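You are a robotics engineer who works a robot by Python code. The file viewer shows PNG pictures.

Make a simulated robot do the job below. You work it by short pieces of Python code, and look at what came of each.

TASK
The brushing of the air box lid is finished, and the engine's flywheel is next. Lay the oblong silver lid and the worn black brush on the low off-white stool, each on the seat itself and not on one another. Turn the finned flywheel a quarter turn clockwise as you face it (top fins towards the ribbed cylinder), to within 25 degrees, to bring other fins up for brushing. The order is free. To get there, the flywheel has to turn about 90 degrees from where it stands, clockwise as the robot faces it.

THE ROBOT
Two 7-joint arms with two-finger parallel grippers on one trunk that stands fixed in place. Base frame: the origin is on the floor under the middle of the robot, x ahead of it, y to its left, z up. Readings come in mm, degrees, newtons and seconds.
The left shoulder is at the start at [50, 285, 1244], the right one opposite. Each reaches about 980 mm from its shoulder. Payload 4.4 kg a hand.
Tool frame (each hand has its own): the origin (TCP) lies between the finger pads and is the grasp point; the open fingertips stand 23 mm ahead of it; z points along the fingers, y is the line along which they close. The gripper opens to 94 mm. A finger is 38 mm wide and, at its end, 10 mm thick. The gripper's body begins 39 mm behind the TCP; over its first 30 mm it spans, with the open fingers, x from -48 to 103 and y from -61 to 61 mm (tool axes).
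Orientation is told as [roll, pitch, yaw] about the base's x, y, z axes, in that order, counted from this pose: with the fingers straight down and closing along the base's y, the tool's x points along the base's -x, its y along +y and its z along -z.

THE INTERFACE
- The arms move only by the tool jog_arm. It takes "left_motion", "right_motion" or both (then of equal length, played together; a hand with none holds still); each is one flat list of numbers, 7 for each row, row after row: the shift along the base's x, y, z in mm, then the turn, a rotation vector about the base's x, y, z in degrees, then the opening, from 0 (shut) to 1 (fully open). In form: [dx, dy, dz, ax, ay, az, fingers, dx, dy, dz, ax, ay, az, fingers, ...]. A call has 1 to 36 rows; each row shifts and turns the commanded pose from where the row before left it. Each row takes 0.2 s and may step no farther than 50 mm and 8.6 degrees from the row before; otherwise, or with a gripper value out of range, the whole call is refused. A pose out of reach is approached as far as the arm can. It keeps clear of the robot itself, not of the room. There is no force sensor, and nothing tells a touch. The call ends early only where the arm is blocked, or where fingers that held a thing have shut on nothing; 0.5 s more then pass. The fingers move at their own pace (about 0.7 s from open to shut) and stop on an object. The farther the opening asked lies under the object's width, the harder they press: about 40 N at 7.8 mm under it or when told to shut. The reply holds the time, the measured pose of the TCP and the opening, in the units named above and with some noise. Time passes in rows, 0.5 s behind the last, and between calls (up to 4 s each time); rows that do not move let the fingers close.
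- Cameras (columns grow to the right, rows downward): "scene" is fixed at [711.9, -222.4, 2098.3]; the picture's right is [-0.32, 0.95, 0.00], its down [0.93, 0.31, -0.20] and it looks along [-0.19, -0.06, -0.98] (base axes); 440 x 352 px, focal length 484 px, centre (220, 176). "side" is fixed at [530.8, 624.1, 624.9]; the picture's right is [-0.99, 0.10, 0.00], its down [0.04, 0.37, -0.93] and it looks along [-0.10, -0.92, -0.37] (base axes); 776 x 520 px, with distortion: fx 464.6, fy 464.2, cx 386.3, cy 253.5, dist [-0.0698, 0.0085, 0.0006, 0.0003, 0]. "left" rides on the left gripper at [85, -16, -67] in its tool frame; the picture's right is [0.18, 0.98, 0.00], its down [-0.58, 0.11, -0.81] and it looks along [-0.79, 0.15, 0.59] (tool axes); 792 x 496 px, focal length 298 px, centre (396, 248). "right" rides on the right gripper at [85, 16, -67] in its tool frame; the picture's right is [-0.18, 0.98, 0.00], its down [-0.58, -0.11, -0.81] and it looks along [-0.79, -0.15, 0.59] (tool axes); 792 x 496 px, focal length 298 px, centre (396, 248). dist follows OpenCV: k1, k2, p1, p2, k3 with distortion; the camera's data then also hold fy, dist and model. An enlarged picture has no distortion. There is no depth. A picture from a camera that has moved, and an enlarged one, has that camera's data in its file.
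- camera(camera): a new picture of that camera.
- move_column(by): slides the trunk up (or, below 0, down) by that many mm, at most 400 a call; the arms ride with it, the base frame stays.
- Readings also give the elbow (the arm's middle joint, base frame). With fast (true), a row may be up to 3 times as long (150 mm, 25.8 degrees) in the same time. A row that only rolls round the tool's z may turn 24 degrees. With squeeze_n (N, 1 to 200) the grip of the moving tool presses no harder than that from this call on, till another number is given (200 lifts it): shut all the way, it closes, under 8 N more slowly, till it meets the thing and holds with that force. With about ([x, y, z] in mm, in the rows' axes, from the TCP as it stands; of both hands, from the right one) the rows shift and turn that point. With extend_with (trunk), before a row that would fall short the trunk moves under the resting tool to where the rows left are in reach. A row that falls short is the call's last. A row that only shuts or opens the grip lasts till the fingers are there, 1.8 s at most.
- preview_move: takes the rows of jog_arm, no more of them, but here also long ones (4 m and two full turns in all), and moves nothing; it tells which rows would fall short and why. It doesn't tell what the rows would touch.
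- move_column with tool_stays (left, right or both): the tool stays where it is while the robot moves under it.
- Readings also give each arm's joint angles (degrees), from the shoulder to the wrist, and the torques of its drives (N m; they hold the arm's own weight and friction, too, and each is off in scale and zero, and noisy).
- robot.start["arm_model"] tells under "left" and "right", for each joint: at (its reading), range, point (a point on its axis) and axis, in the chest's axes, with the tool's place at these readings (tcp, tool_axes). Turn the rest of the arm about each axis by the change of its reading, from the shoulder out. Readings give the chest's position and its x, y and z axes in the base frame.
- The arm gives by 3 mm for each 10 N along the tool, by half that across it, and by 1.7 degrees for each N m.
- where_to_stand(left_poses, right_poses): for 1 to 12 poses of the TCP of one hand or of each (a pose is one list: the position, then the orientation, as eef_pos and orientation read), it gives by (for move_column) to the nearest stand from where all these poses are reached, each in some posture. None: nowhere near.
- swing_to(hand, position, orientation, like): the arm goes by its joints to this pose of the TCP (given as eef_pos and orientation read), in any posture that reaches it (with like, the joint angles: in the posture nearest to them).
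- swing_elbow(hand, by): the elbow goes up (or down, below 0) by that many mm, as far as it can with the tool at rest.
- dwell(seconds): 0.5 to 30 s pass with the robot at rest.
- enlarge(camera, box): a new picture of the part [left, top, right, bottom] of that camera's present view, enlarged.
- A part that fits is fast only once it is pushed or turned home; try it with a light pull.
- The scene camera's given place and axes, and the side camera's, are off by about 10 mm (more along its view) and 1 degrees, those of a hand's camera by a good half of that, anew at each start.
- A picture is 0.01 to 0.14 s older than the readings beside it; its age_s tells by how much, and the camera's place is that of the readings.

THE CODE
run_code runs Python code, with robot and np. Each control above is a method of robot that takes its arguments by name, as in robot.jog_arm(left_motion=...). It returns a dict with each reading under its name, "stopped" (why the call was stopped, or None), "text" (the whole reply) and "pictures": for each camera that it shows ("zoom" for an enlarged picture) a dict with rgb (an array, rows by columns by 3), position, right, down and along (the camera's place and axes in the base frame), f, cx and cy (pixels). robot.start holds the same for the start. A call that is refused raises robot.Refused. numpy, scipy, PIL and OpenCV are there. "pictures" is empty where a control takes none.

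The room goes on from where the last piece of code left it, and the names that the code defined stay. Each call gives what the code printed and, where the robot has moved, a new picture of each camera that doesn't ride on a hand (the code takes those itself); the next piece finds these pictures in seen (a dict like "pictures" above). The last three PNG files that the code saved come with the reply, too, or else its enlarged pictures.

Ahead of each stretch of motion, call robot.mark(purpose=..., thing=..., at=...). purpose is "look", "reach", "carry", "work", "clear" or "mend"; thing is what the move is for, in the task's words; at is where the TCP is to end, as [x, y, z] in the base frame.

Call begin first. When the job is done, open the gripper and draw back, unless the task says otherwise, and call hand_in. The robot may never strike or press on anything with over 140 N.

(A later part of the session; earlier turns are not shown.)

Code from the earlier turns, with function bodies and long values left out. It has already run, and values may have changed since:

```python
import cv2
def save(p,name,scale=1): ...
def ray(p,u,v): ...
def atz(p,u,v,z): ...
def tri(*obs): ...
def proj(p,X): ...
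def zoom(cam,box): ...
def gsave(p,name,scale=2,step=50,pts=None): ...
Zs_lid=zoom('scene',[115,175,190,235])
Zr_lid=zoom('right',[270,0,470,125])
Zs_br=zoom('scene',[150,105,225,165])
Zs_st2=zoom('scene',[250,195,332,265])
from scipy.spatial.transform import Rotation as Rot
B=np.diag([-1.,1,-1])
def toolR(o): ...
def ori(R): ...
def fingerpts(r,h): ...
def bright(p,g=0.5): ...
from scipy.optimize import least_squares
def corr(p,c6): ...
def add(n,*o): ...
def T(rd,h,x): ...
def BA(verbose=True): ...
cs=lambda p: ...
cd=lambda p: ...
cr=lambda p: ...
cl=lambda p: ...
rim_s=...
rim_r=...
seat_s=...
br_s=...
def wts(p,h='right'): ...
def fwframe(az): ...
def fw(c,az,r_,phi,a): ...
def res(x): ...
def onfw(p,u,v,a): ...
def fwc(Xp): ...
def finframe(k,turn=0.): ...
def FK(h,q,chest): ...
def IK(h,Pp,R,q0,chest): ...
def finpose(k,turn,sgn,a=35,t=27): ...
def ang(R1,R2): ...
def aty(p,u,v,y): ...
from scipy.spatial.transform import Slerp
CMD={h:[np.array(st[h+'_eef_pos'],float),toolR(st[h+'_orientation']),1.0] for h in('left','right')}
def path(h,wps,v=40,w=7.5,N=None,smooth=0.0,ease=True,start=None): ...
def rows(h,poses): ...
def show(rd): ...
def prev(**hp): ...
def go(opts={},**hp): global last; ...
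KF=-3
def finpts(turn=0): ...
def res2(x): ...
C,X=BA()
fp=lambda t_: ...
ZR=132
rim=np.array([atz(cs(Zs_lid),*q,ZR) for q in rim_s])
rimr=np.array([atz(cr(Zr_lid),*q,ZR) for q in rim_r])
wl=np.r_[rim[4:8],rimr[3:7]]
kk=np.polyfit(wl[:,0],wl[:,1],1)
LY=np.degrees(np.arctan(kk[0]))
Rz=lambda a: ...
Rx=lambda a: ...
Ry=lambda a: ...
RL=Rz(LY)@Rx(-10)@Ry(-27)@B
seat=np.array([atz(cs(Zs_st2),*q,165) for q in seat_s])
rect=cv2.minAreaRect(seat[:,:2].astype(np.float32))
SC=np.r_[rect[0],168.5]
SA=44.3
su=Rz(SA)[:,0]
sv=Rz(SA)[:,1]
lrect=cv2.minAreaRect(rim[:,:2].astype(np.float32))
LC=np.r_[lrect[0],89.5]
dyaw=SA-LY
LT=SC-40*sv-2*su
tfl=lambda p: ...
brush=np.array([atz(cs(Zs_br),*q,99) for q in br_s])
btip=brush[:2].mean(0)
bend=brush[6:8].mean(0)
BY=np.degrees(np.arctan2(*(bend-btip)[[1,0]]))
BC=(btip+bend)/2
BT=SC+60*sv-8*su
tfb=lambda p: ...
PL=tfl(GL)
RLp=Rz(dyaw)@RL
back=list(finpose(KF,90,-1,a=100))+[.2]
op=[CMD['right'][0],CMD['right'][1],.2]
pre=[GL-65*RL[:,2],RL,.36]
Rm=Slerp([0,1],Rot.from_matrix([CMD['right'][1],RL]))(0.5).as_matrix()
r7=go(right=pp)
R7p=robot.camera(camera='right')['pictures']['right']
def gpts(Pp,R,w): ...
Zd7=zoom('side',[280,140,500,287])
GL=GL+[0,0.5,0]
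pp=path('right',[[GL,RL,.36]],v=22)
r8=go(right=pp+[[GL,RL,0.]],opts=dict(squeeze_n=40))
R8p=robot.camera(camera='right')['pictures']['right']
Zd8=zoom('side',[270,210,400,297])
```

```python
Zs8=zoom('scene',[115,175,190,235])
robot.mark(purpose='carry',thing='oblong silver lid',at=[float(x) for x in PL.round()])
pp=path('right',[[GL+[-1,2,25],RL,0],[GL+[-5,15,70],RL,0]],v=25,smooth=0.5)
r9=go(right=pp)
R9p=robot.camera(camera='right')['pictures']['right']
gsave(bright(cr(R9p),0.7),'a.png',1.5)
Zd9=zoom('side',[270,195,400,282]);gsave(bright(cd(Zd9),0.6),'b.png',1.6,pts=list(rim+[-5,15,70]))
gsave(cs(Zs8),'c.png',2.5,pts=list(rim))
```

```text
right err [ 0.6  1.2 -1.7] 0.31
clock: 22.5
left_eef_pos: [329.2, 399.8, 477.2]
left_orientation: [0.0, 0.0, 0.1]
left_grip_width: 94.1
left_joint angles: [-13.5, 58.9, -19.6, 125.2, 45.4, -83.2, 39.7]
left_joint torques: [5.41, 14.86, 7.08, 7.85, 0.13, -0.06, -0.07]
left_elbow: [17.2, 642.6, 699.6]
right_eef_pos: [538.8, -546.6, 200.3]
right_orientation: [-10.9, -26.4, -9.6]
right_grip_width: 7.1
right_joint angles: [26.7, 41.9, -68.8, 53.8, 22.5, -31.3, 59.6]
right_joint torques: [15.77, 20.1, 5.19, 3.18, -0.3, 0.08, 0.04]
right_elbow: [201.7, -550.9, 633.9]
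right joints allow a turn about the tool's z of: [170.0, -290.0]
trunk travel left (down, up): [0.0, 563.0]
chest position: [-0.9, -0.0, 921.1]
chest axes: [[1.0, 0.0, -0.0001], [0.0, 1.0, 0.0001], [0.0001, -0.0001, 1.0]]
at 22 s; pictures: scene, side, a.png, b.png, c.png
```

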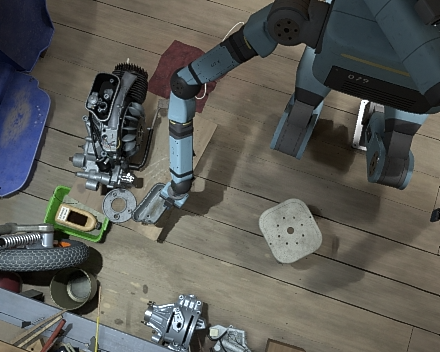

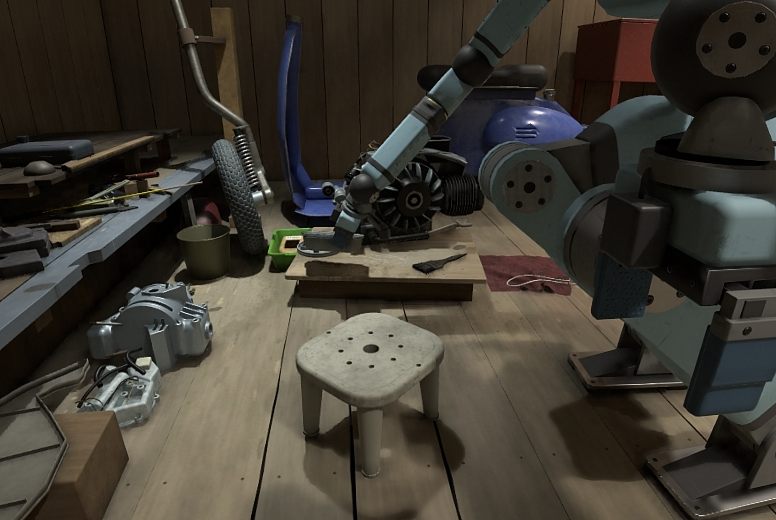

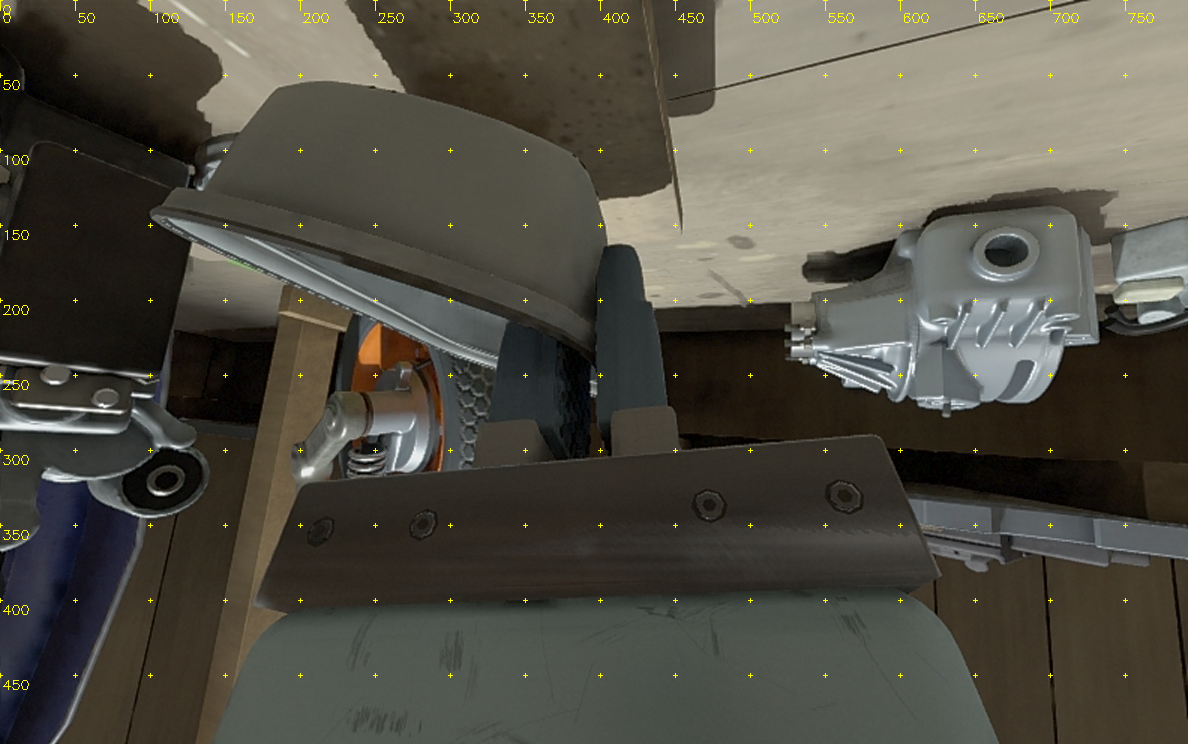

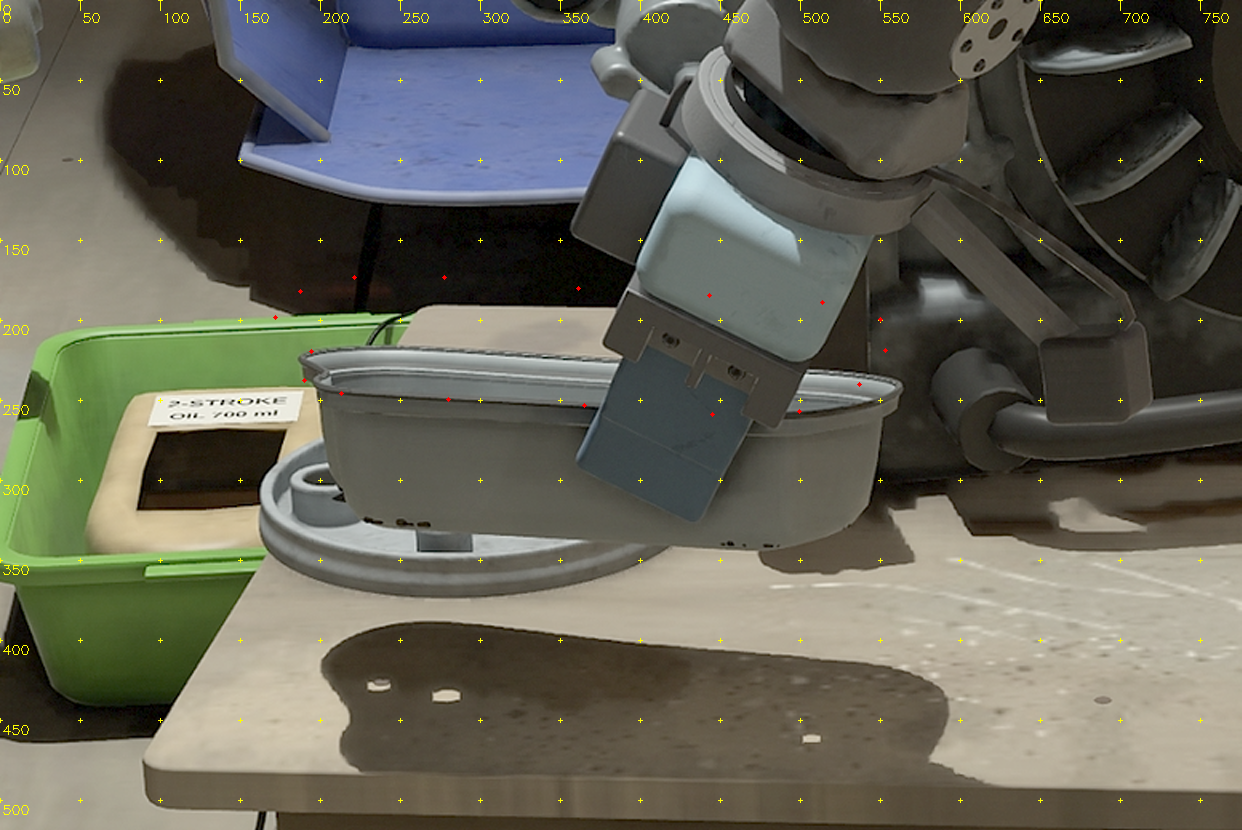

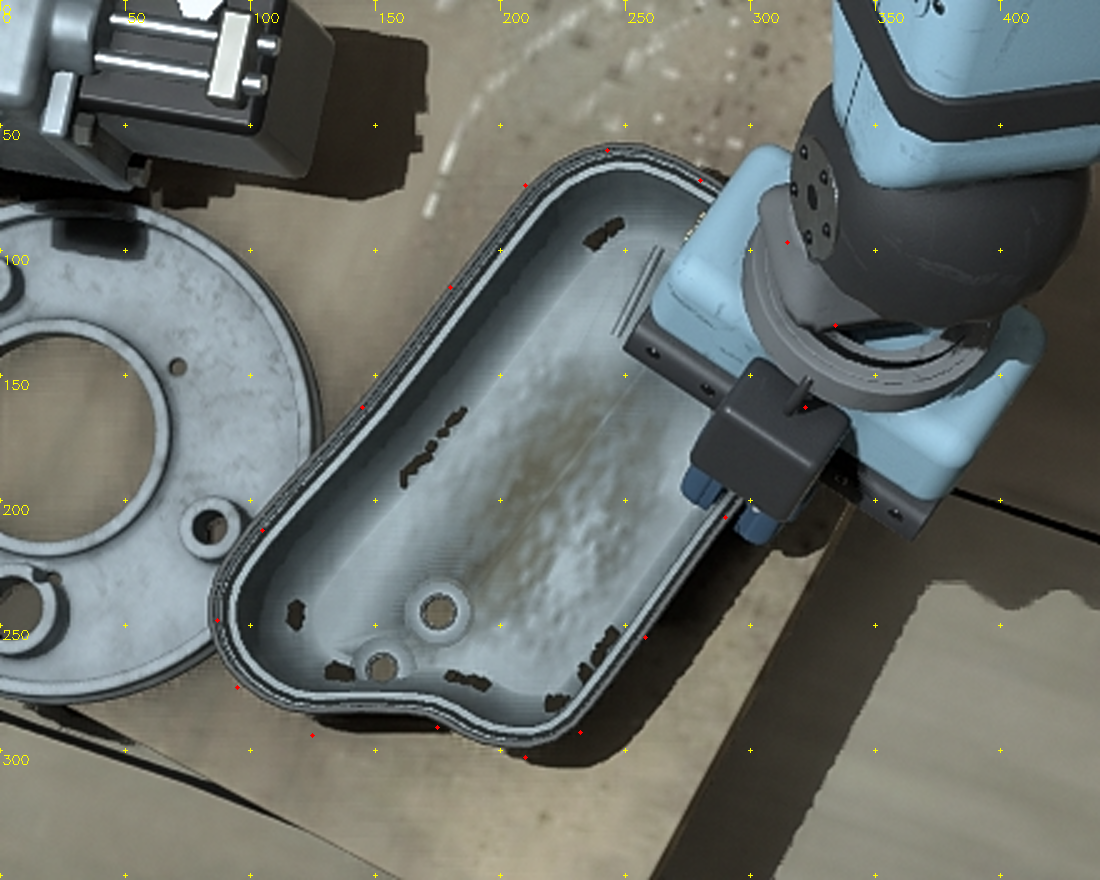

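```python
R9b=robot.camera(camera='right')['pictures']['right']
Zs9=zoom('scene',[115,170,190,230])
gsave(bright(cr(R9b),0.7),'a.png',1.8);gsave(cs(Zs9),'c.png',2.5)
```

```text
at 22 s; pictures: a.png, c.png
```

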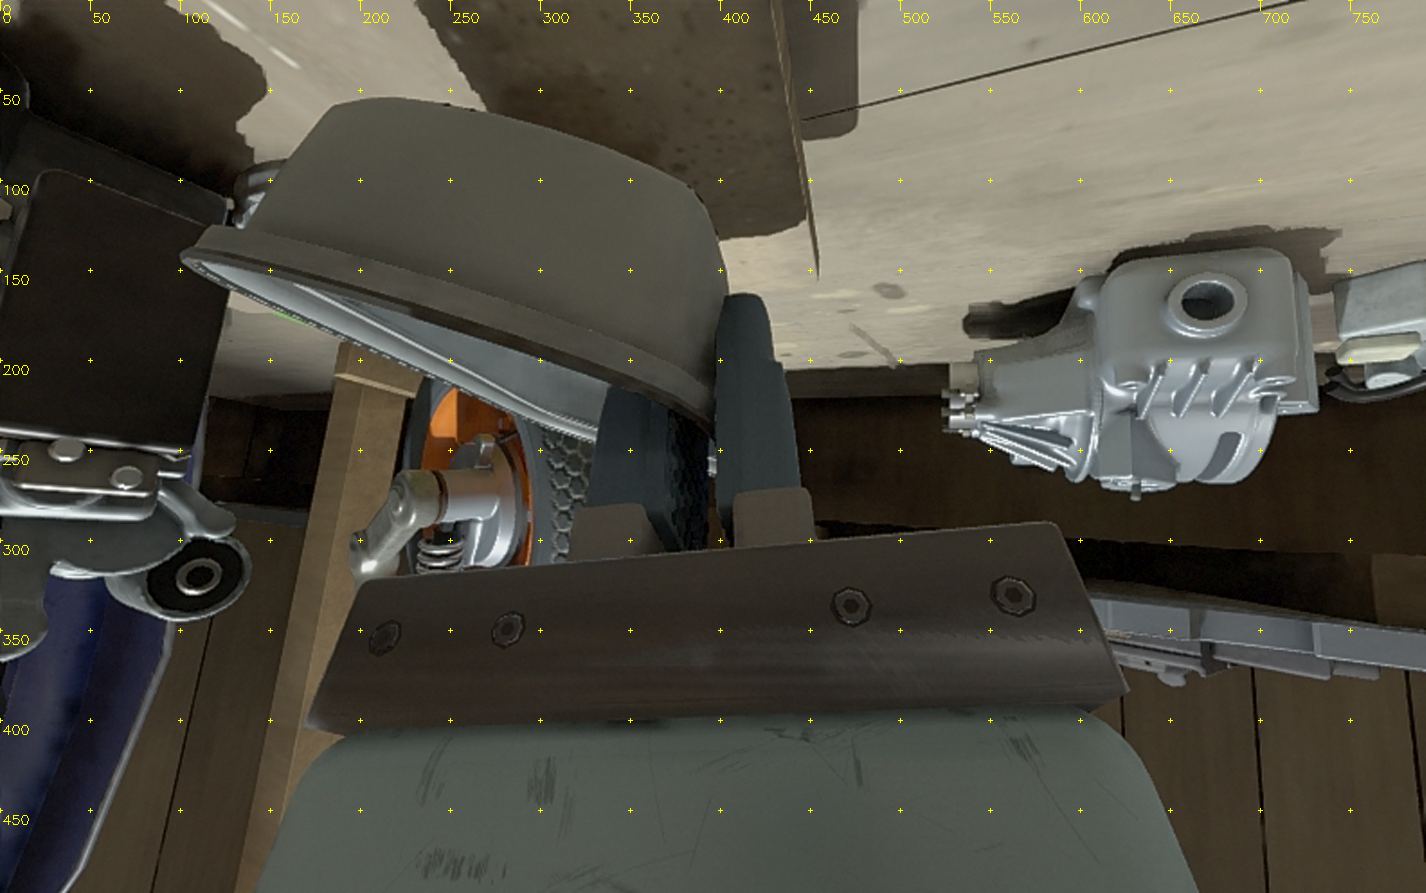

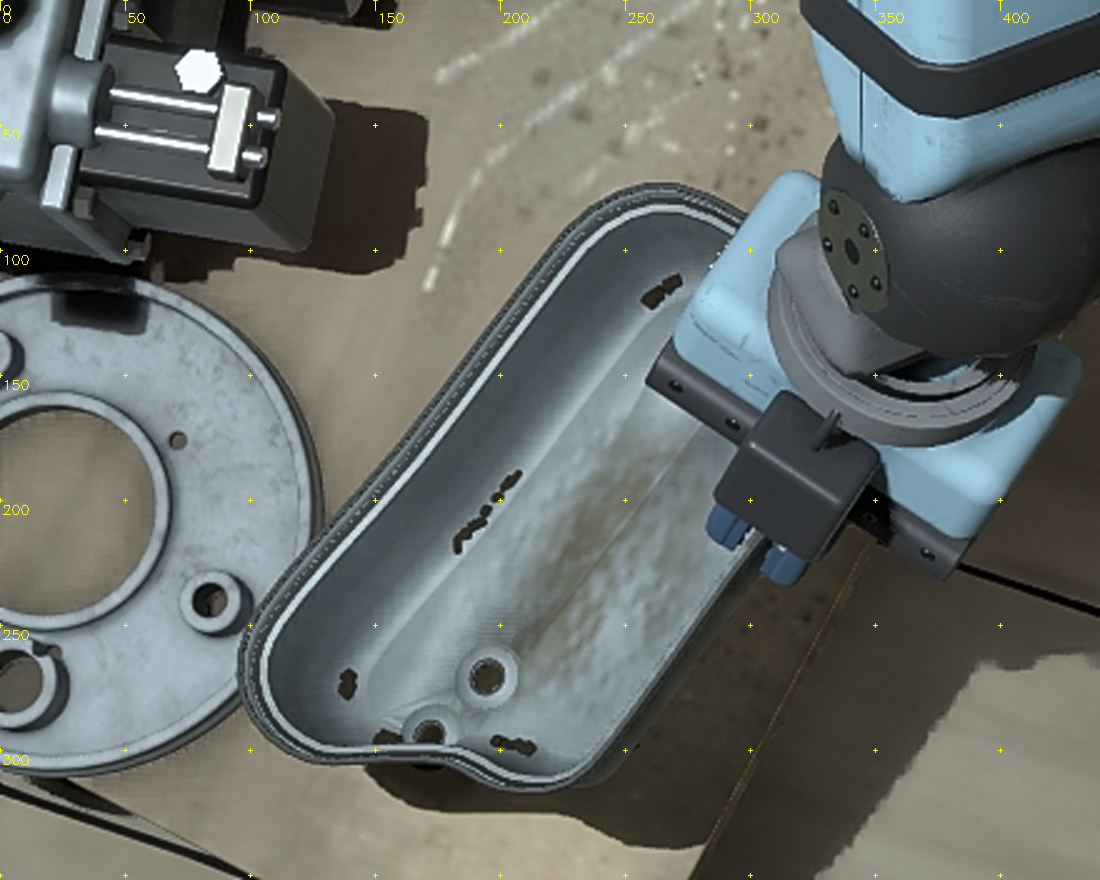

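```python
from scipy.interpolate import splprep,splev
from scipy.spatial import cKDTree
rim0=np.array([atz(cs(Zs_lid),*q,131.5) for q in rim_s])
tck,_=splprep(np.r_[rim0,rim0[:1]].T,s=0,per=1);RIM=np.array(splev(np.linspace(0,1,1500),tck)).T-LC
mk1=tri((cs(Zs_lid),120.5,255.5),(cr(Zr_lid),330,385))[0];mk2=tri((cs(Zs_lid),235.5,97),(cr(Zr_lid),324,60))[0];print(mk1,mk2,X['h2'],X['h3'])
def fitlid(curves,points,x0):
    def f(x):
        Rl_=Rot.from_rotvec(x[3:],degrees=True).as_matrix();W=RIM@Rl_.T+x[:3];o=[]
        for p,uv,sg in curves: o+=list(cKDTree(proj(p,W)).query(uv)[0]/sg)
        for p,uv,Xm,sg in points: o+=list((proj(p,Rl_@(Xm-LC)+x[:3])-uv)/sg)
        return np.array(o)
    so=least_squares(f,x0,loss='soft_l1',diff_step=None,x_scale=1.0);print('fit',so.x.round(1),so.fun.std().round(2),np.abs(so.fun).max().round(1))
    return so.x[:3],Rot.from_rotvec(so.x[3:],degrees=True).as_matrix()
cur=[(cs(Zs9),[(262,73),(290,81),(232,86),(200,128),(165,176),(130,214),(103,242),(95,267),(103,293),(128,305),(170,304),(195,312),(217,317),(236,310),(265,268),(295,227)],1.5),
(cd(Zd9),[(200,218),(250,217),(300,219),(350,224),(380,226),(520,231),(550,235),(564,243),(545,254),(500,259),(370,254),(300,251),(240,247),(205,241),(187,224)],1.5),
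(cr(R9b),[(103,146),(150,148),(200,162),(250,178),(300,198),(350,218),(390,240),(150,176),(200,198),(250,221),(300,239)],10)]
pts=[(cs(Zs9),(195,270.5),X['h2'],1),(cs(Zs9),(172,294),X['h3'],1),(cs(Zs9),(139,273.5),mk1,1),(cs(Zs9),(264,116.5),mk2,1)]
tl,Rl=fitlid(cur,pts,np.r_[LC+[-5,25,58],14,-4,-4])
Rh=toolR(r9['right_orientation']);Ph=np.array(r9['right_eef_pos'])
relP=Rl.T@(Ph-tl);relR=Rl.T@Rh
LT=SC-39*sv-2*su
RLp=Rz(dyaw)@relR;PL=LT+Rz(dyaw)@relP
print(PL,ori(RLp),'wrist',PL-162*RLp[:,2],'cam',PL+RLp@[95,16,-72],'tips',np.round(gpts(PL,RLp,30))[:,2])
gsave(bright(cd(Zd9),0.6),'b.png',1.6,pts=list(RIM[::30]@Rl.T+tl))
Rm=Slerp([0,1],Rot.from_matrix([RL,RLp]))
pcar=path('right',[[[535,-480,255],Rm(0.15).as_matrix(),0],[[505,-300,285],Rm(0.6).as_matrix(),0],[PL+[3,-10,60],RLp,0],[PL+[0,0,22],RLp,0]],v=34,smooth=1.0)
print(len(pcar));prev(right=pcar+[[PL,RLp,0]])
for p,R,g in pcar:
    Rl_=R@relR.T;t_=p-Rl_@relP;W=(RIM*[.9,.9,0])@Rl_.T+t_;print(p.round(),W[:,2].min().round(),W[:,1].max().round())
```

```text
[ 637.2 -677.4   91.8] [ 504.8 -638.9   92. ] [ 621.52357659 -640.14601433   91.45778084] [ 641.7479253  -648.62121917   91.59878021]
fit [ 568.9 -599.3  149.4   11.8   -2.6   -3.1] 0.61 2.8
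[448.60590366 -86.93764016 209.05529692] [-24.2493677  -24.89279288  58.17148289] wrist [ 359.28731876 -104.67243392  343.03912984] cam [ 352.52641555 -157.9923581   222.65526101] tips [204. 207. 192. 189. 188. 191. 176. 173.]
17
right hand would fall short: row 16, 17 (row 16: the arm would meet the robot's body; short by 21.0 mm and 1.0 degrees; no clear posture reaches the last pose from here; it does with the tool turned by [-10.0, 9.0, -6.0] degrees about the base axes; with extend_with the robot looks for a place from which the rows are in reach)
[ 538. -535.  212.] 152.0 -526.0
[ 536. -512.  229.] 170.0 -504.0
[ 534. -485.  246.] 188.0 -478.0
[ 530. -455.  257.] 201.0 -450.0
[ 525. -423.  264.] 210.0 -419.0
[ 520. -391.  270.] 217.0 -380.0
[ 515. -359.  275.] 224.0 -341.0
[ 509. -326.  280.] 230.0 -301.0
[ 502. -294.  282.] 234.0 -262.0
[ 495. -262.  282.] 234.0 -225.0
[ 487. -230.  279.] 234.0 -187.0
[ 478. -198.  277.] 232.0 -150.0
[ 470. -166.  274.] 231.0 -112.0
[ 462. -136.  270.] 228.0 -77.0
[ 455. -110.  260.] 219.0 -46.0
[451. -94. 243.] 203.0 -29.0
[449. -87. 231.] 190.0 -22.0
at 22 s; pictures: scene, side, b.png
```

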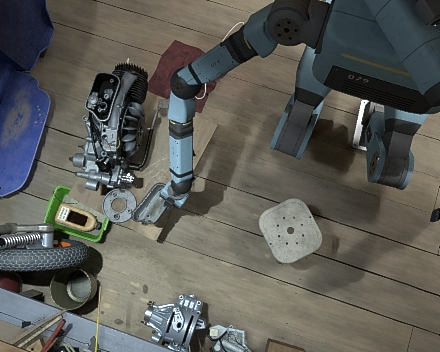

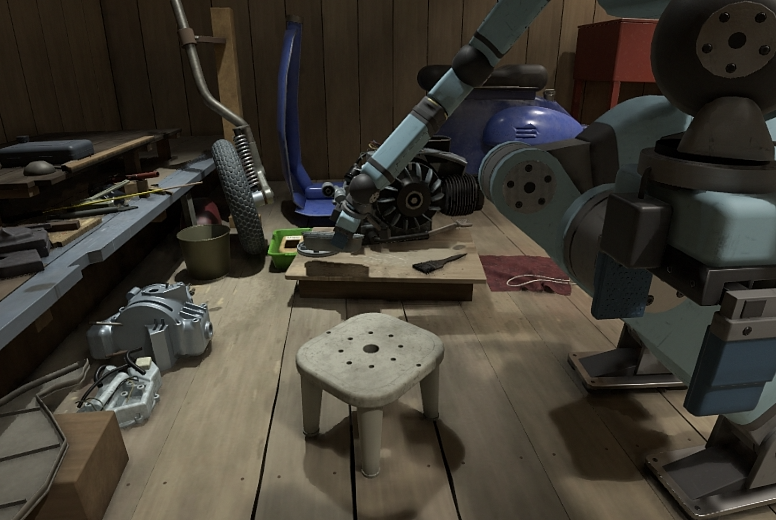

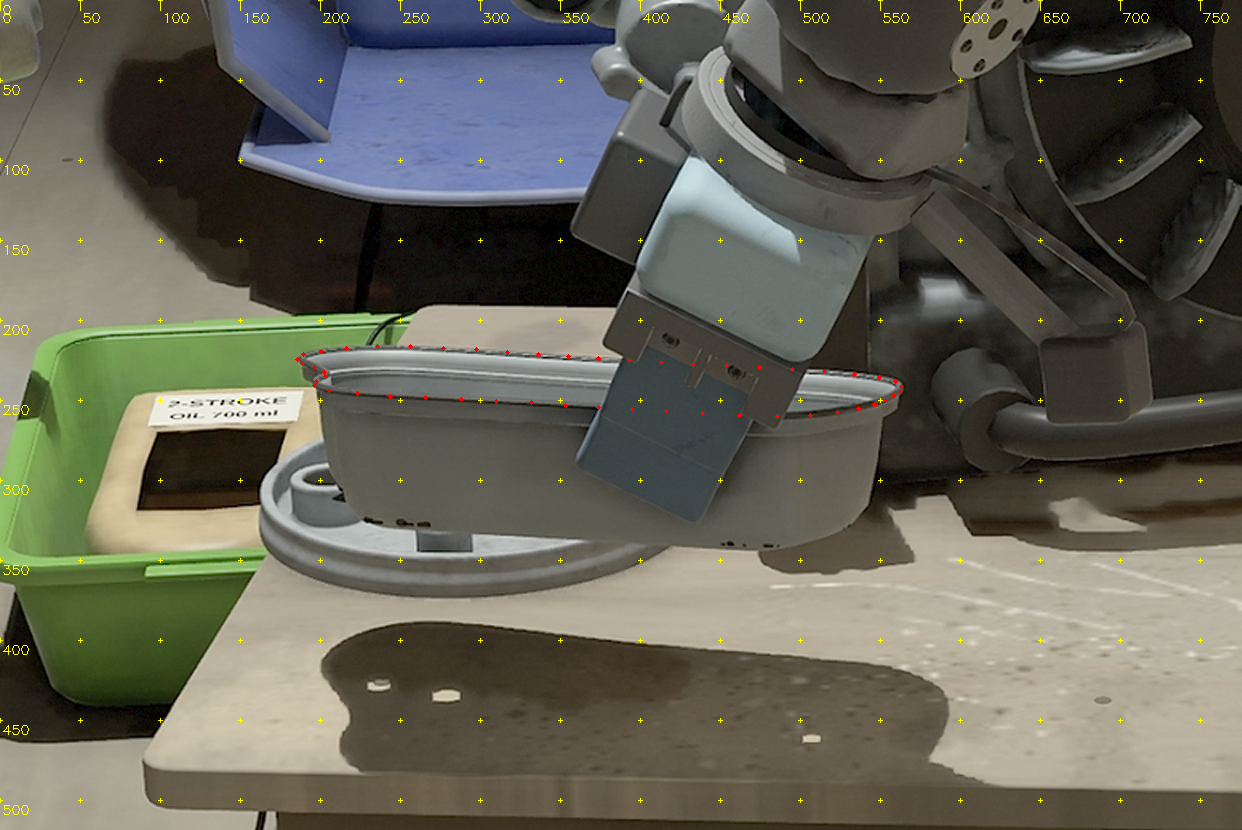

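```python
def ptxt(poses): return robot.preview_move(right_motion=rows('right',poses))['text'][:150]
def carry(PL,RLp,h=22):
    Rm=Slerp([0,1],Rot.from_matrix([RL,RLp]))
    return path('right',[[[535,-480,255],Rm(0.15).as_matrix(),0],[[515,-300,285],Rm(0.6).as_matrix(),0],[PL+[6,-10,60],RLp,0],[PL+[0,0,h],RLp,0]],v=34,smooth=1.0)
for name,LT_,ya in [('far half',SC-39*sv+6*su,SA),('far half -6',SC-39*sv+4*su,SA-6),('near half, short axis',SC-46*su,SA-90),('far half, short axis',SC+46*su,SA-90)]:
    Rp=Rz(ya-LY)@relR;Pq=LT_+Rz(ya-LY)@relP
    print(name,Pq.round(),(Pq-162*Rp[:,2]).round(),ptxt(carry(Pq,Rp)+[[Pq,Rp,0],[Pq-35*Rp[:,2]+[0,0,15],Rp,0]]))
for fr in(0,.3,.6):
    Rp=Slerp([0,1],Rot.from_matrix([Rz(dyaw+3)@RL,Rz(dyaw)@relR]))(fr).as_matrix();Pq=SC-39*sv+2*su+Rz(dyaw)@relP
    print(fr,(Pq-162*Rp[:,2]).round(),ptxt(carry(Pq,Rp)+[[Pq,Rp,0],[Pq+[0,0,50],Rp,0]]))
for nm,Pq,ya in[('b1',SC+54*sv+15*su,SA),('b2',SC+60*su-20*sv,SA-90),('b3',SC+60*su+20*sv,SA+90)]:
    Pq=Pq+[0,0,25];print(nm,Pq.round(),ptxt([[np.array([520,-300,300.]),Rz(ya/2)@B,0],[Pq+[0,0,80],Rz(ya)@B,0],[Pq,Rz(ya)@B,0]]))
```

```text
far half [454. -81. 209.] [365. -99. 343.] right hand would fall short: row 16, 17, 19 (row 16: the arm would meet the robot's body; short by 7.0 mm and 0.0 degrees; no clear posture reaches th
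far half -6 [454. -76. 209.] [363. -84. 343.] right hand would fall short: row 16, 17, 19 (row 16: the arm would meet the robot's body; short by 23.0 mm and 1.0 degrees; no clear posture reaches t
near half, short axis [463. -27. 209.] [445.  63. 343.] every row is in reach
far half, short axis [528.  38. 209.] [511. 127. 343.] right hand would fall short: row 20, 21, 22 (row 20: the arm would meet the robot's body; short by 22.0 mm and 0.0 degrees; no clear posture reaches t
0 [ 383. -121.  351.] every row is in reach
0.3 [ 377. -115.  349.] every row is in reach
0.6 [ 370. -109.  347.] every row is in reach
b1 [464. -13. 194.] every row is in reach
b2 [548. -35. 194.] every row is in reach
b3 [520.  -6. 194.] every row is in reach
at 22 s; pictures: scene, side
```

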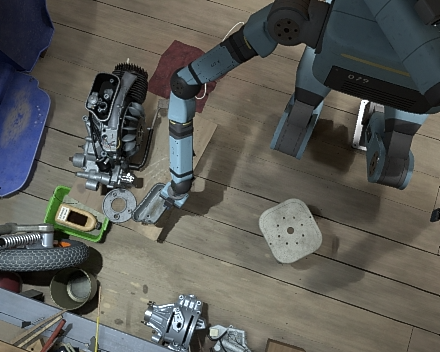

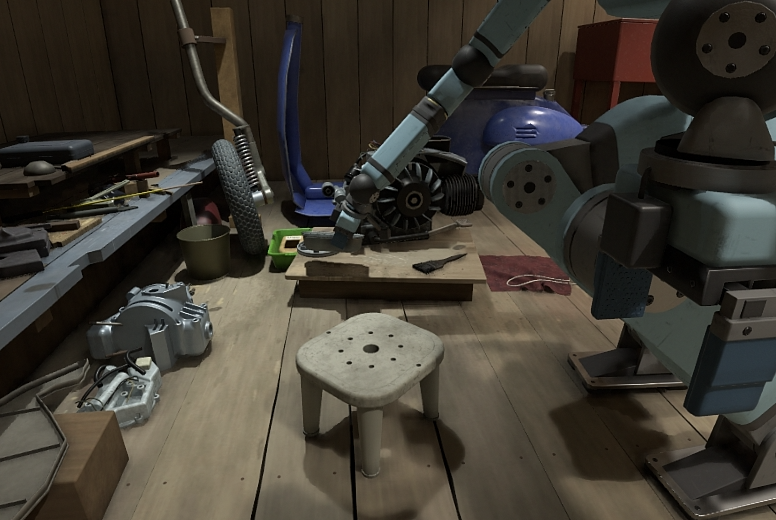

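```python
pts=[(cs(Zs8),(175,244.5),X['h2'],1),(cs(Zs8),(152.5,267),X['h3'],1),(cs(Zs8),(118.5,246),mk1,1),(cs(Zs8),(241.5,93.5),mk2,1)]
cur=[(cs(Zs8),[(248,57),(215,74),(180,116),(145,163),(104,207),(84,243),(95,272),(125,286),(170,285),(208,299),(230,288),(258,250)],1.5),(cd(Zd8),[(250,202),(300,207),(350,213),(540,234),(551,252),(530,280),(490,300),(350,292),(280,289),(220,282)],1.5)]
t8,Rl8=fitlid(cur,pts,np.r_[LC,0,0,-3])
relP8=Rl8.T@(np.array(r8['right_eef_pos'])-t8);relR8=Rl8.T@toolR(r8['right_orientation']);print(relP8,relP)
fr=.3
LT=SC-39*sv+1*su
RLp=Rz(dyaw)@Slerp([0,1],Rot.from_matrix([relR8,relR]))(fr).as_matrix();PL=LT+Rz(dyaw)@((1-fr)*relP8+fr*relP)
pcar=carry(PL,RLp,h=30);txt=ptxt(pcar+[[PL,RLp,0],[PL+[0,0,50],RLp,0]]);print(PL,txt)
if txt.startswith('every'):
    robot.mark(purpose='carry',thing='oblong silver lid',at=[float(x) for x in PL.round()])
    r10=go(right=pcar)
    Rh=toolR(r10['right_orientation']);Ph=np.array(r10['right_eef_pos']);Rl_=Rh@relR.T;t_=Ph-Rl_@relP;W=RIM[::30]@Rl_.T+t_
    Zd10=zoom('side',[270,265,480,406]);gsave(bright(cd(Zd10),0.7),'a.png',1.7,pts=list(W)+fingerpts(r10,'right'))
    Zs10=zoom('scene',[240,185,340,270]);gsave(cs(Zs10),'b.png',2.5,pts=list(W))
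    R10=robot.camera(camera='right')['pictures']['right'];gsave(bright(cr(R10),0.7),'c.png',1.5,pts=[X['st%d'%i] for i in range(11)])
```

```text
fit [ 5.727e+02 -6.237e+02  9.030e+01  3.000e-01  2.000e-01 -3.400e+00] 0.49 2.2
[-32.04991921  60.19393403  41.5437517 ] [-31.13691085  60.57039766  40.55529692]
[450.64786239 -85.52565953 209.74721527] every row is in reach
right err [ 1.3  2.9 -0.2] 0.23
clock: 26.3
left_eef_pos: [329.2, 399.9, 477.1]
left_orientation: [0.0, 0.0, 0.1]
left_grip_width: 94.1
left_joint angles: [-13.5, 58.9, -19.6, 125.1, 45.3, -83.2, 39.7]
left_joint torques: [5.39, 14.67, 7.1, 7.45, 0.08, -0.1, -0.16]
left_elbow: [16.6, 641.9, 700.5]
right_eef_pos: [451.9, -82.6, 239.5]
right_orientation: [-15.2, -26.4, 54.3]
right_grip_width: 7.1
right_joint angles: [28.9, 23.6, -86.6, 79.5, 3.6, -44.8, 37.0]
right_joint torques: [15.22, 1.63, 5.44, 12.11, -0.34, 0.11, 0.06]
right_elbow: [241.9, -434.5, 579.6]
right joints allow a turn about the tool's z of: [10.0, -260.0]
trunk travel left (down, up): [0.0, 563.0]
chest position: [0.4, 0.3, 922.1]
chest axes: [[1.0, 0.0, -0.0001], [0.0, 1.0, 0.0001], [0.0001, -0.0001, 1.0]]
at 26 s; pictures: scene, side, a.png, b.png, c.png
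```

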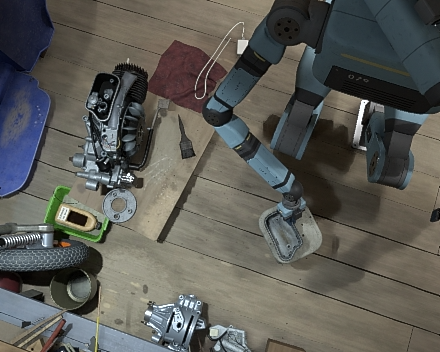

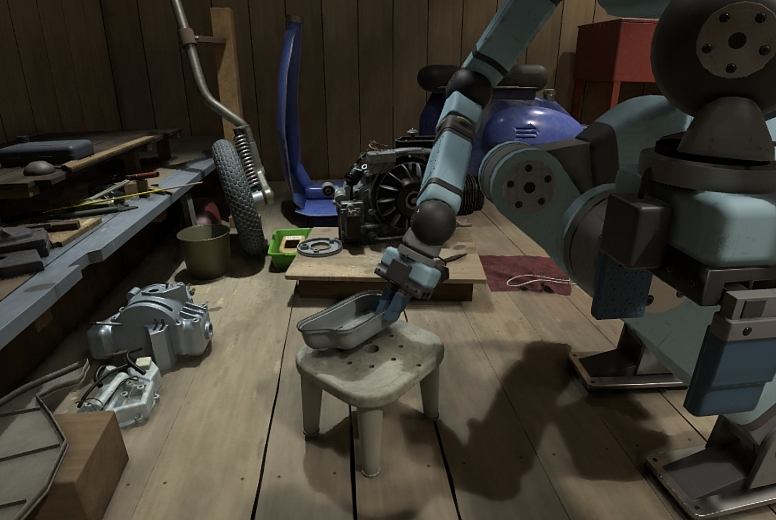

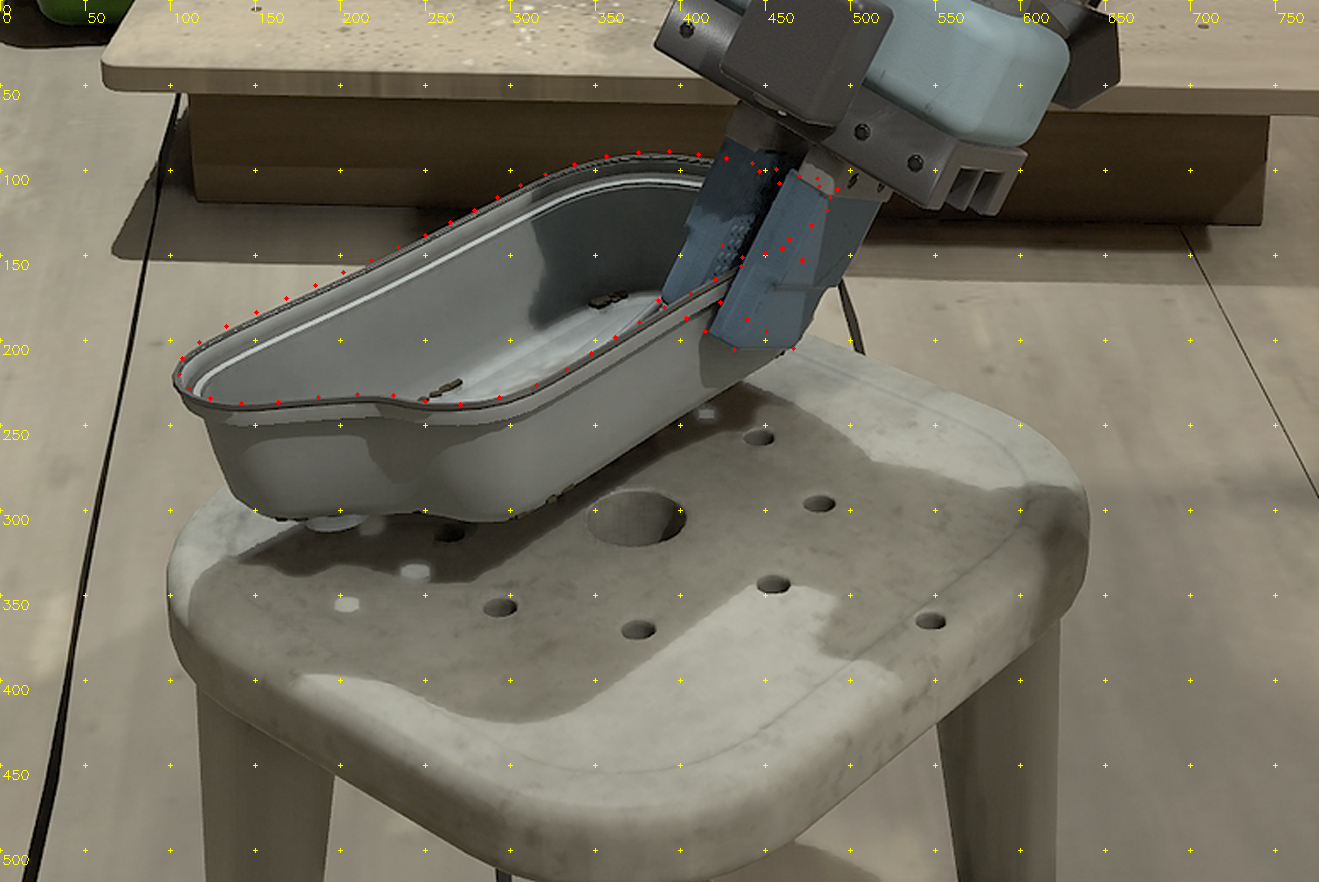

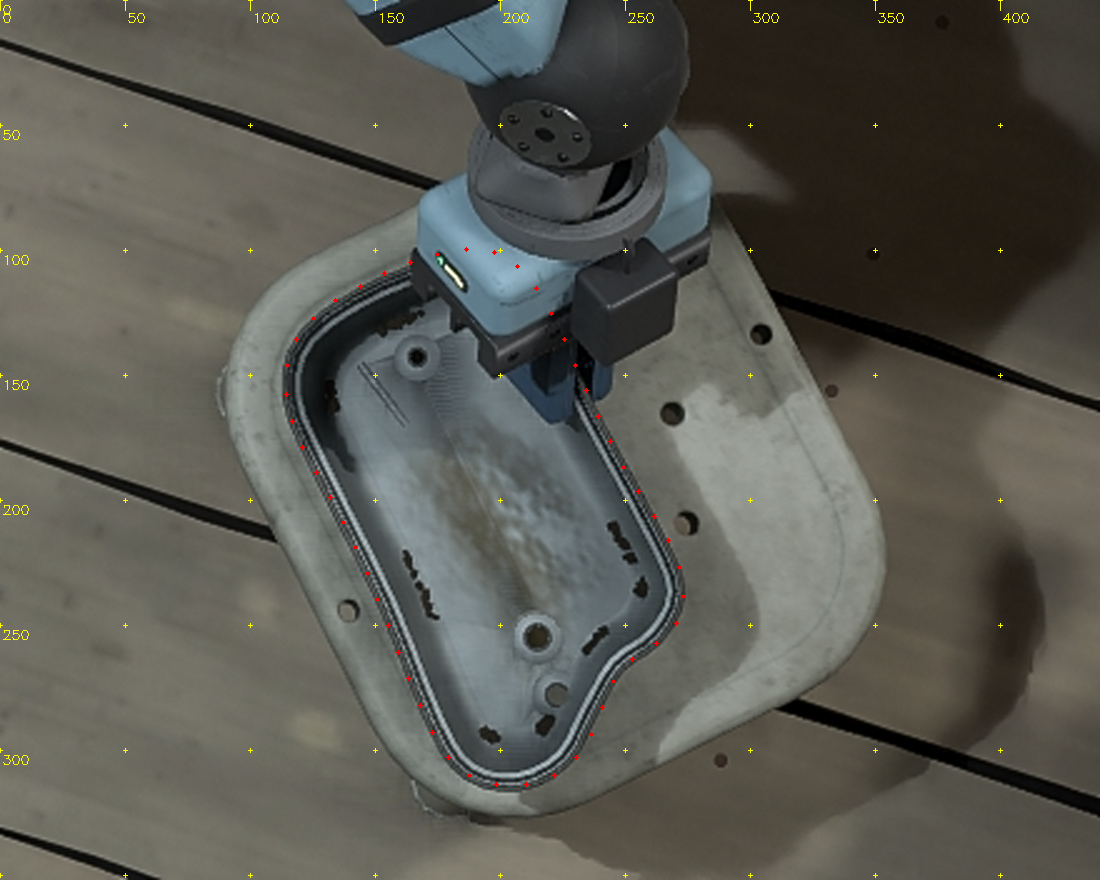

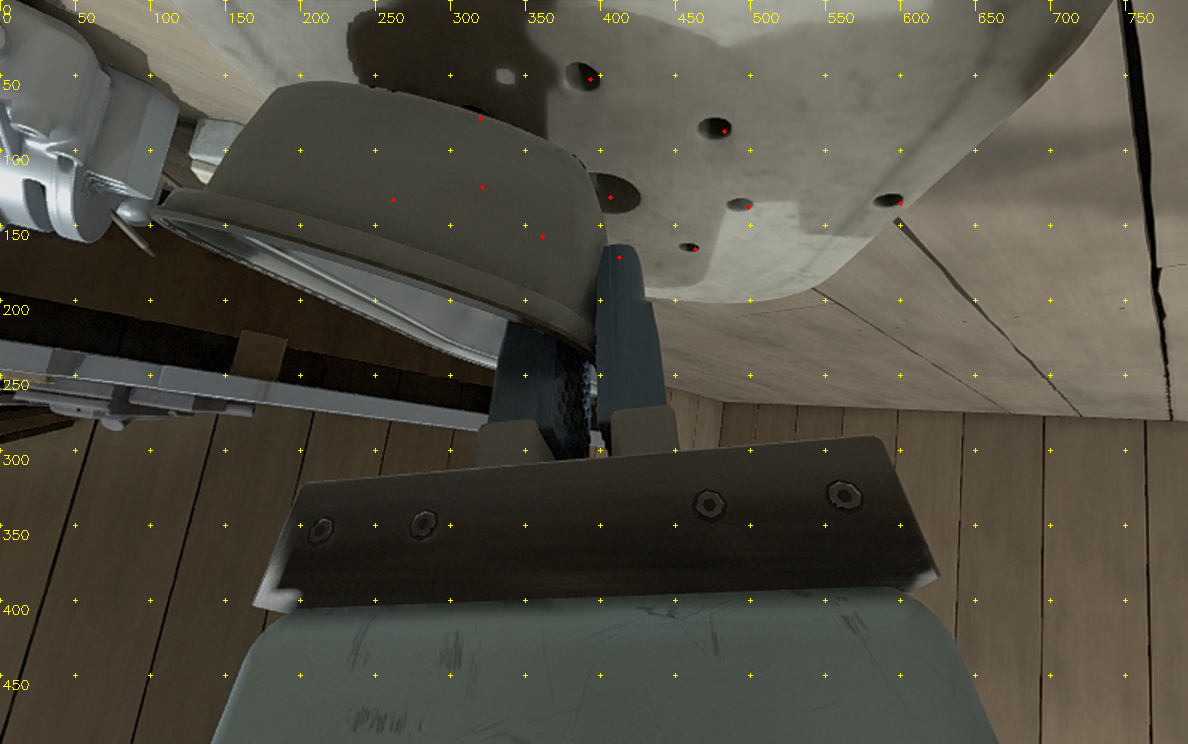

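```python
PL2=PL+[0,-2,0.7]
pp=[[PL2+[0,0,h],RLp,0] for h in(22,14,8,3,0)]
r11=go(right=pp)
W=RIM[::30]@Rz(dyaw).T+LT
Zd11=zoom('side',[270,265,480,406]);gsave(bright(cd(Zd11),0.7),'a.png',1.7,pts=list(W)+fingerpts(r11,'right'))
R11=robot.camera(camera='right')['pictures']['right'];gsave(bright(cr(R11),0.7),'c.png',1.5)
```

```text
right err [-0.2  1.6  0.5] 0.2
clock: 27.4
left_eef_pos: [329.2, 399.9, 477.2]
left_orientation: [0.0, 0.0, 0.1]
left_grip_width: 94.1
left_joint angles: [-13.5, 58.9, -19.6, 125.1, 45.3, -83.2, 39.7]
left_joint torques: [5.26, 13.83, 7.45, 7.52, 0.05, -0.02, -0.06]
left_elbow: [16.6, 641.9, 700.5]
right_eef_pos: [450.4, -85.9, 210.9]
right_orientation: [-15.6, -26.5, 54.5]
right_grip_width: 7.3
right_joint angles: [28.0, 21.7, -87.2, 74.3, 1.4, -41.6, 38.5]
right_joint torques: [12.0, 2.48, 3.35, 7.81, -0.2, 0.07, 0.16]
right_elbow: [237.8, -423.1, 570.5]
right joints allow a turn about the tool's z of: [10.0, -260.0]
trunk travel left (down, up): [0.0, 563.0]
chest position: [0.1, 0.4, 922.2]
chest axes: [[1.0, 0.0, 0.0003], [0.0, 1.0, -0.0001], [-0.0003, 0.0001, 1.0]]
at 27 s; pictures: scene, side, a.png, c.png
```

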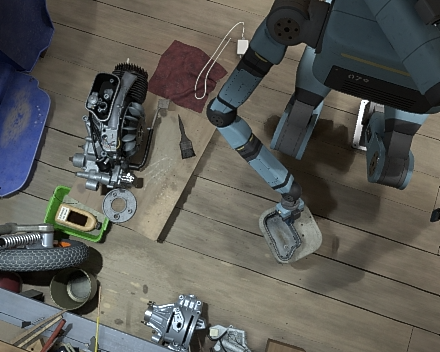

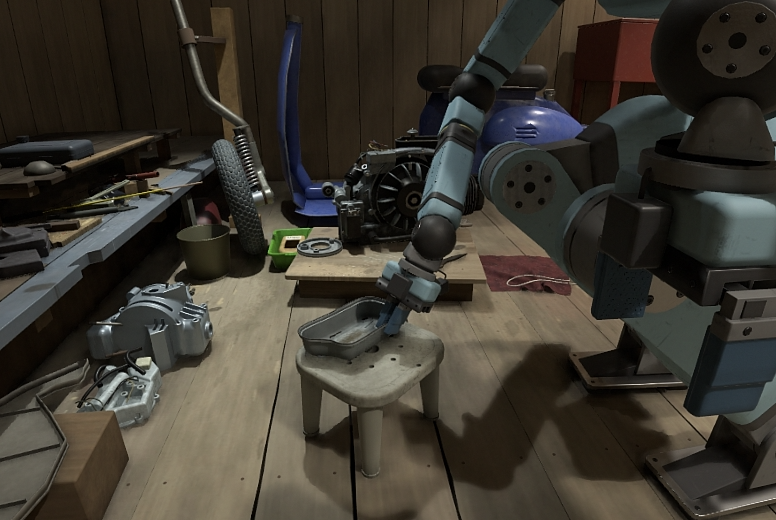

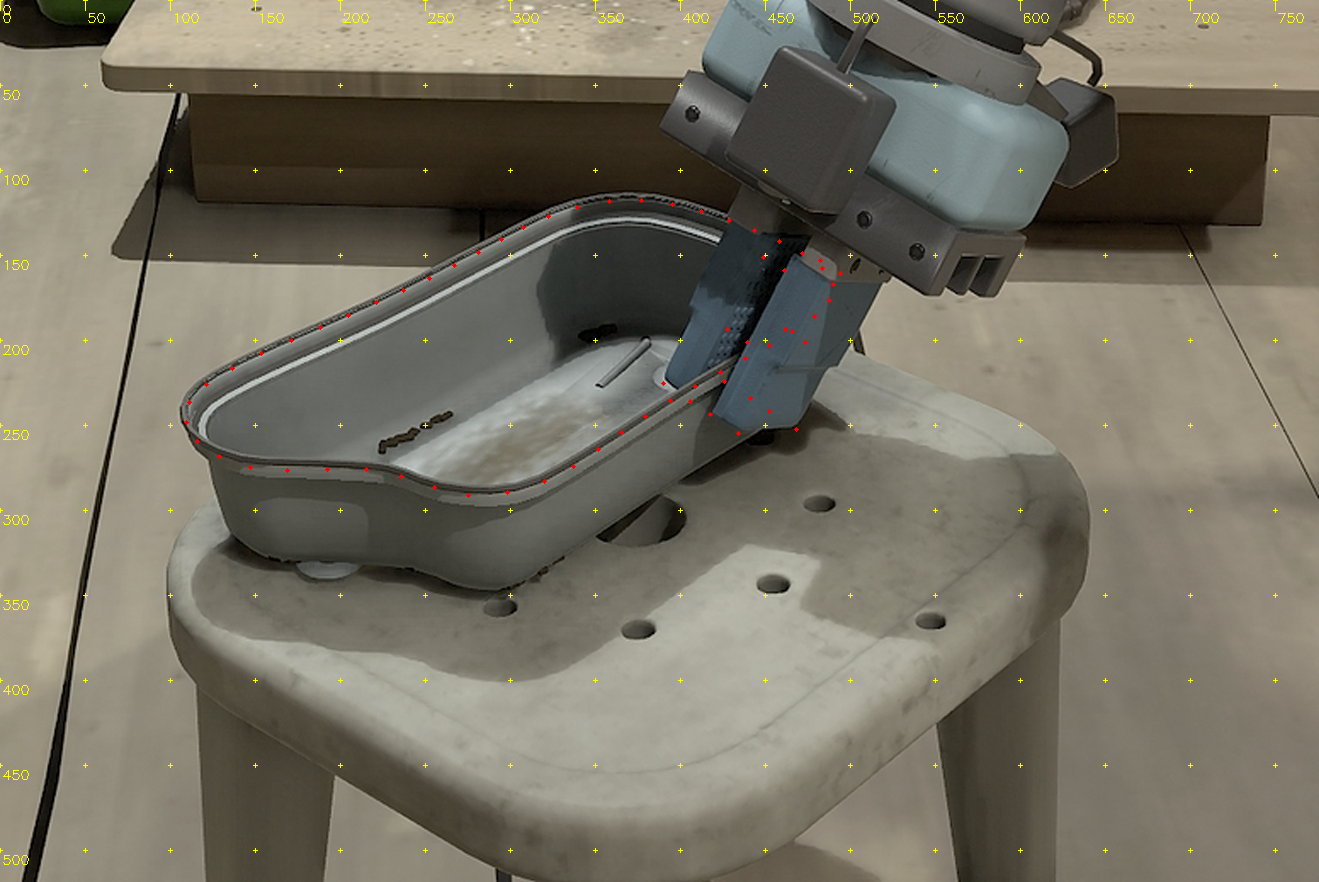

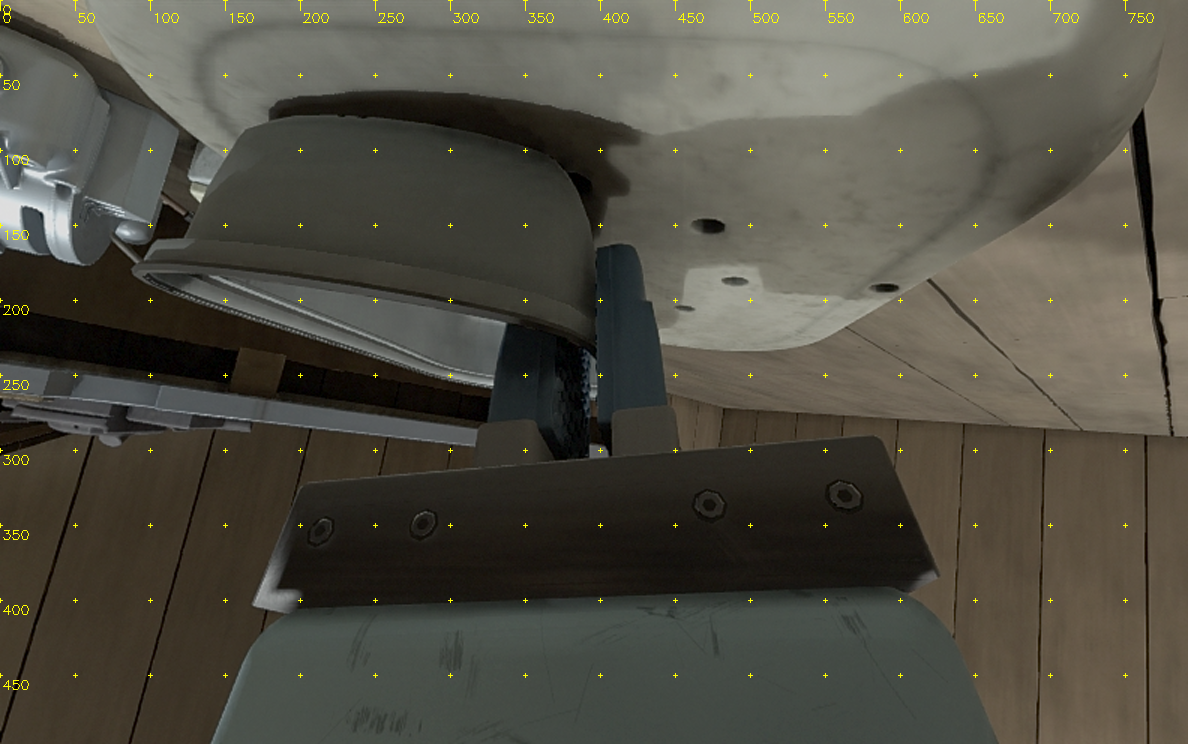

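```python
bu=Rz(BY)[:,0];bv=Rz(BY)[:,1]
print(np.round([((q-btip)@bu,(q-btip)@bv) for q in brush],1).tolist())
GB=btip+139*bu;GB[2]=90.3+2+23;RB=Rz(BY)@B
op=[PL2,RLp,.34];upP=PL2+[0,0,50]+9*sv
p1=[op]+path('right',[[upP,RLp,.34]],v=20,start=op,N=3)
Rm=Slerp([0,1],Rot.from_matrix([RLp,RB]))
p2=path('right',[[np.array([450,-190,280]),Rm(.25).as_matrix(),.5],[np.array([385,-400,255]),Rm(.8).as_matrix(),.75],[GB+[8,15,85],RB,.78],[GB+[0,0,50],RB,.78]],v=40,smooth=1.0,start=p1[-1])
txt=ptxt(p1+p2+[[GB,RB,.78]]);print(GB,len(p2),txt)
if txt.startswith('every'):
    robot.mark(purpose='clear',thing='oblong silver lid',at=[float(x) for x in upP.round()])
    r12=go(right=p1)
    if r12['stopped'] is None:
        robot.mark(purpose='reach',thing='worn black brush',at=[float(x) for x in GB.round()])
        r13=go(right=p2)
        R13=robot.camera(camera='right')['pictures']['right'];gsave(bright(cr(R13),0.7),'a.png',1.8,pts=list(brush)+[X['r1'],X['r2'],X['r3'],X['bn2']]+gpts(GB,RB,73))
        Zs13=zoom('scene',[240,185,340,270]);gsave(cs(Zs13),'b.png',2.5,pts=list(W))
        Zd13=zoom('side',[380,205,510,292]);gsave(bright(cd(Zd13),0.7),'c.png',1.6,pts=fingerpts(r13,'right'))
```

```text
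[[-0.3, -1.1], [0.3, 1.1], [61.1, 8.3], [92.1, 7.2], [127.6, 25.2], [156.9, 25.1], [198.1, 30.4], [198.1, -30.4], [157.3, -25.5], [128.6, -26.4], [94.2, -9.0], [60.4, -10.3]]
[ 274.9728228  -582.48337965  115.3       ] 16 every row is in reach
right err [-0.6  1.  -1.6] 0.31
clock: 29.3
left_eef_pos: [329.2, 399.9, 477.2]
left_orientation: [0.0, 0.0, 0.1]
left_grip_width: 94.1
left_joint angles: [-13.5, 58.9, -19.6, 125.2, 45.4, -83.2, 39.7]
left_joint torques: [5.79, 14.93, 6.76, 7.67, 0.0, -0.11, -0.09]
left_elbow: [17.0, 642.9, 700.0]
right_eef_pos: [443.8, -80.1, 258.8]
right_orientation: [-15.6, -26.4, 54.3]
right_grip_width: 32.1
right_joint angles: [29.7, 24.9, -87.5, 83.9, 3.6, -48.0, 37.9]
right_joint torques: [13.93, 2.0, 5.05, 11.21, -0.18, 0.25, 0.03]
right_elbow: [244.8, -445.0, 583.0]
right joints allow a turn about the tool's z of: [0.0, -250.0]
trunk travel left (down, up): [0.0, 563.0]
chest position: [0.3, 0.3, 921.8]
chest axes: [[1.0, 0.0, 0.0], [0.0, 1.0, 0.0], [0.0, 0.0, 1.0]]
right err [-1.1  1.3 -1.5] 0.11
clock: 32.9
left_eef_pos: [329.2, 399.8, 477.0]
left_orientation: [0.0, 0.0, 0.0]
left_grip_width: 94.1
left_joint angles: [-13.5, 59.0, -19.5, 125.3, 45.5, -83.3, 39.7]
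left_joint torques: [5.54, 15.28, 6.87, 8.26, 0.17, -0.08, -0.12]
left_elbow: [17.0, 642.9, 700.0]
right_eef_pos: [273.9, -581.2, 163.8]
right_orientation: [-0.1, 0.0, 32.4]
right_grip_width: 72.8
right_joint angles: [26.9, 58.0, -100.1, 68.4, 66.5, -19.9, -1.9]
right_joint torques: [7.92, 25.81, 3.18, 1.54, 0.04, -0.08, 0.08]
right_elbow: [153.2, -628.6, 703.1]
right joints allow a turn about the tool's z of: [190.0, -230.0]
trunk travel left (down, up): [0.0, 563.0]
chest position: [-0.4, 0.1, 919.3]
chest axes: [[1.0, -0.0001, 0.0], [0.0001, 1.0, -0.0001], [0.0, 0.0001, 1.0]]
at 33 s; pictures: scene, side, a.png, b.png, c.png
```

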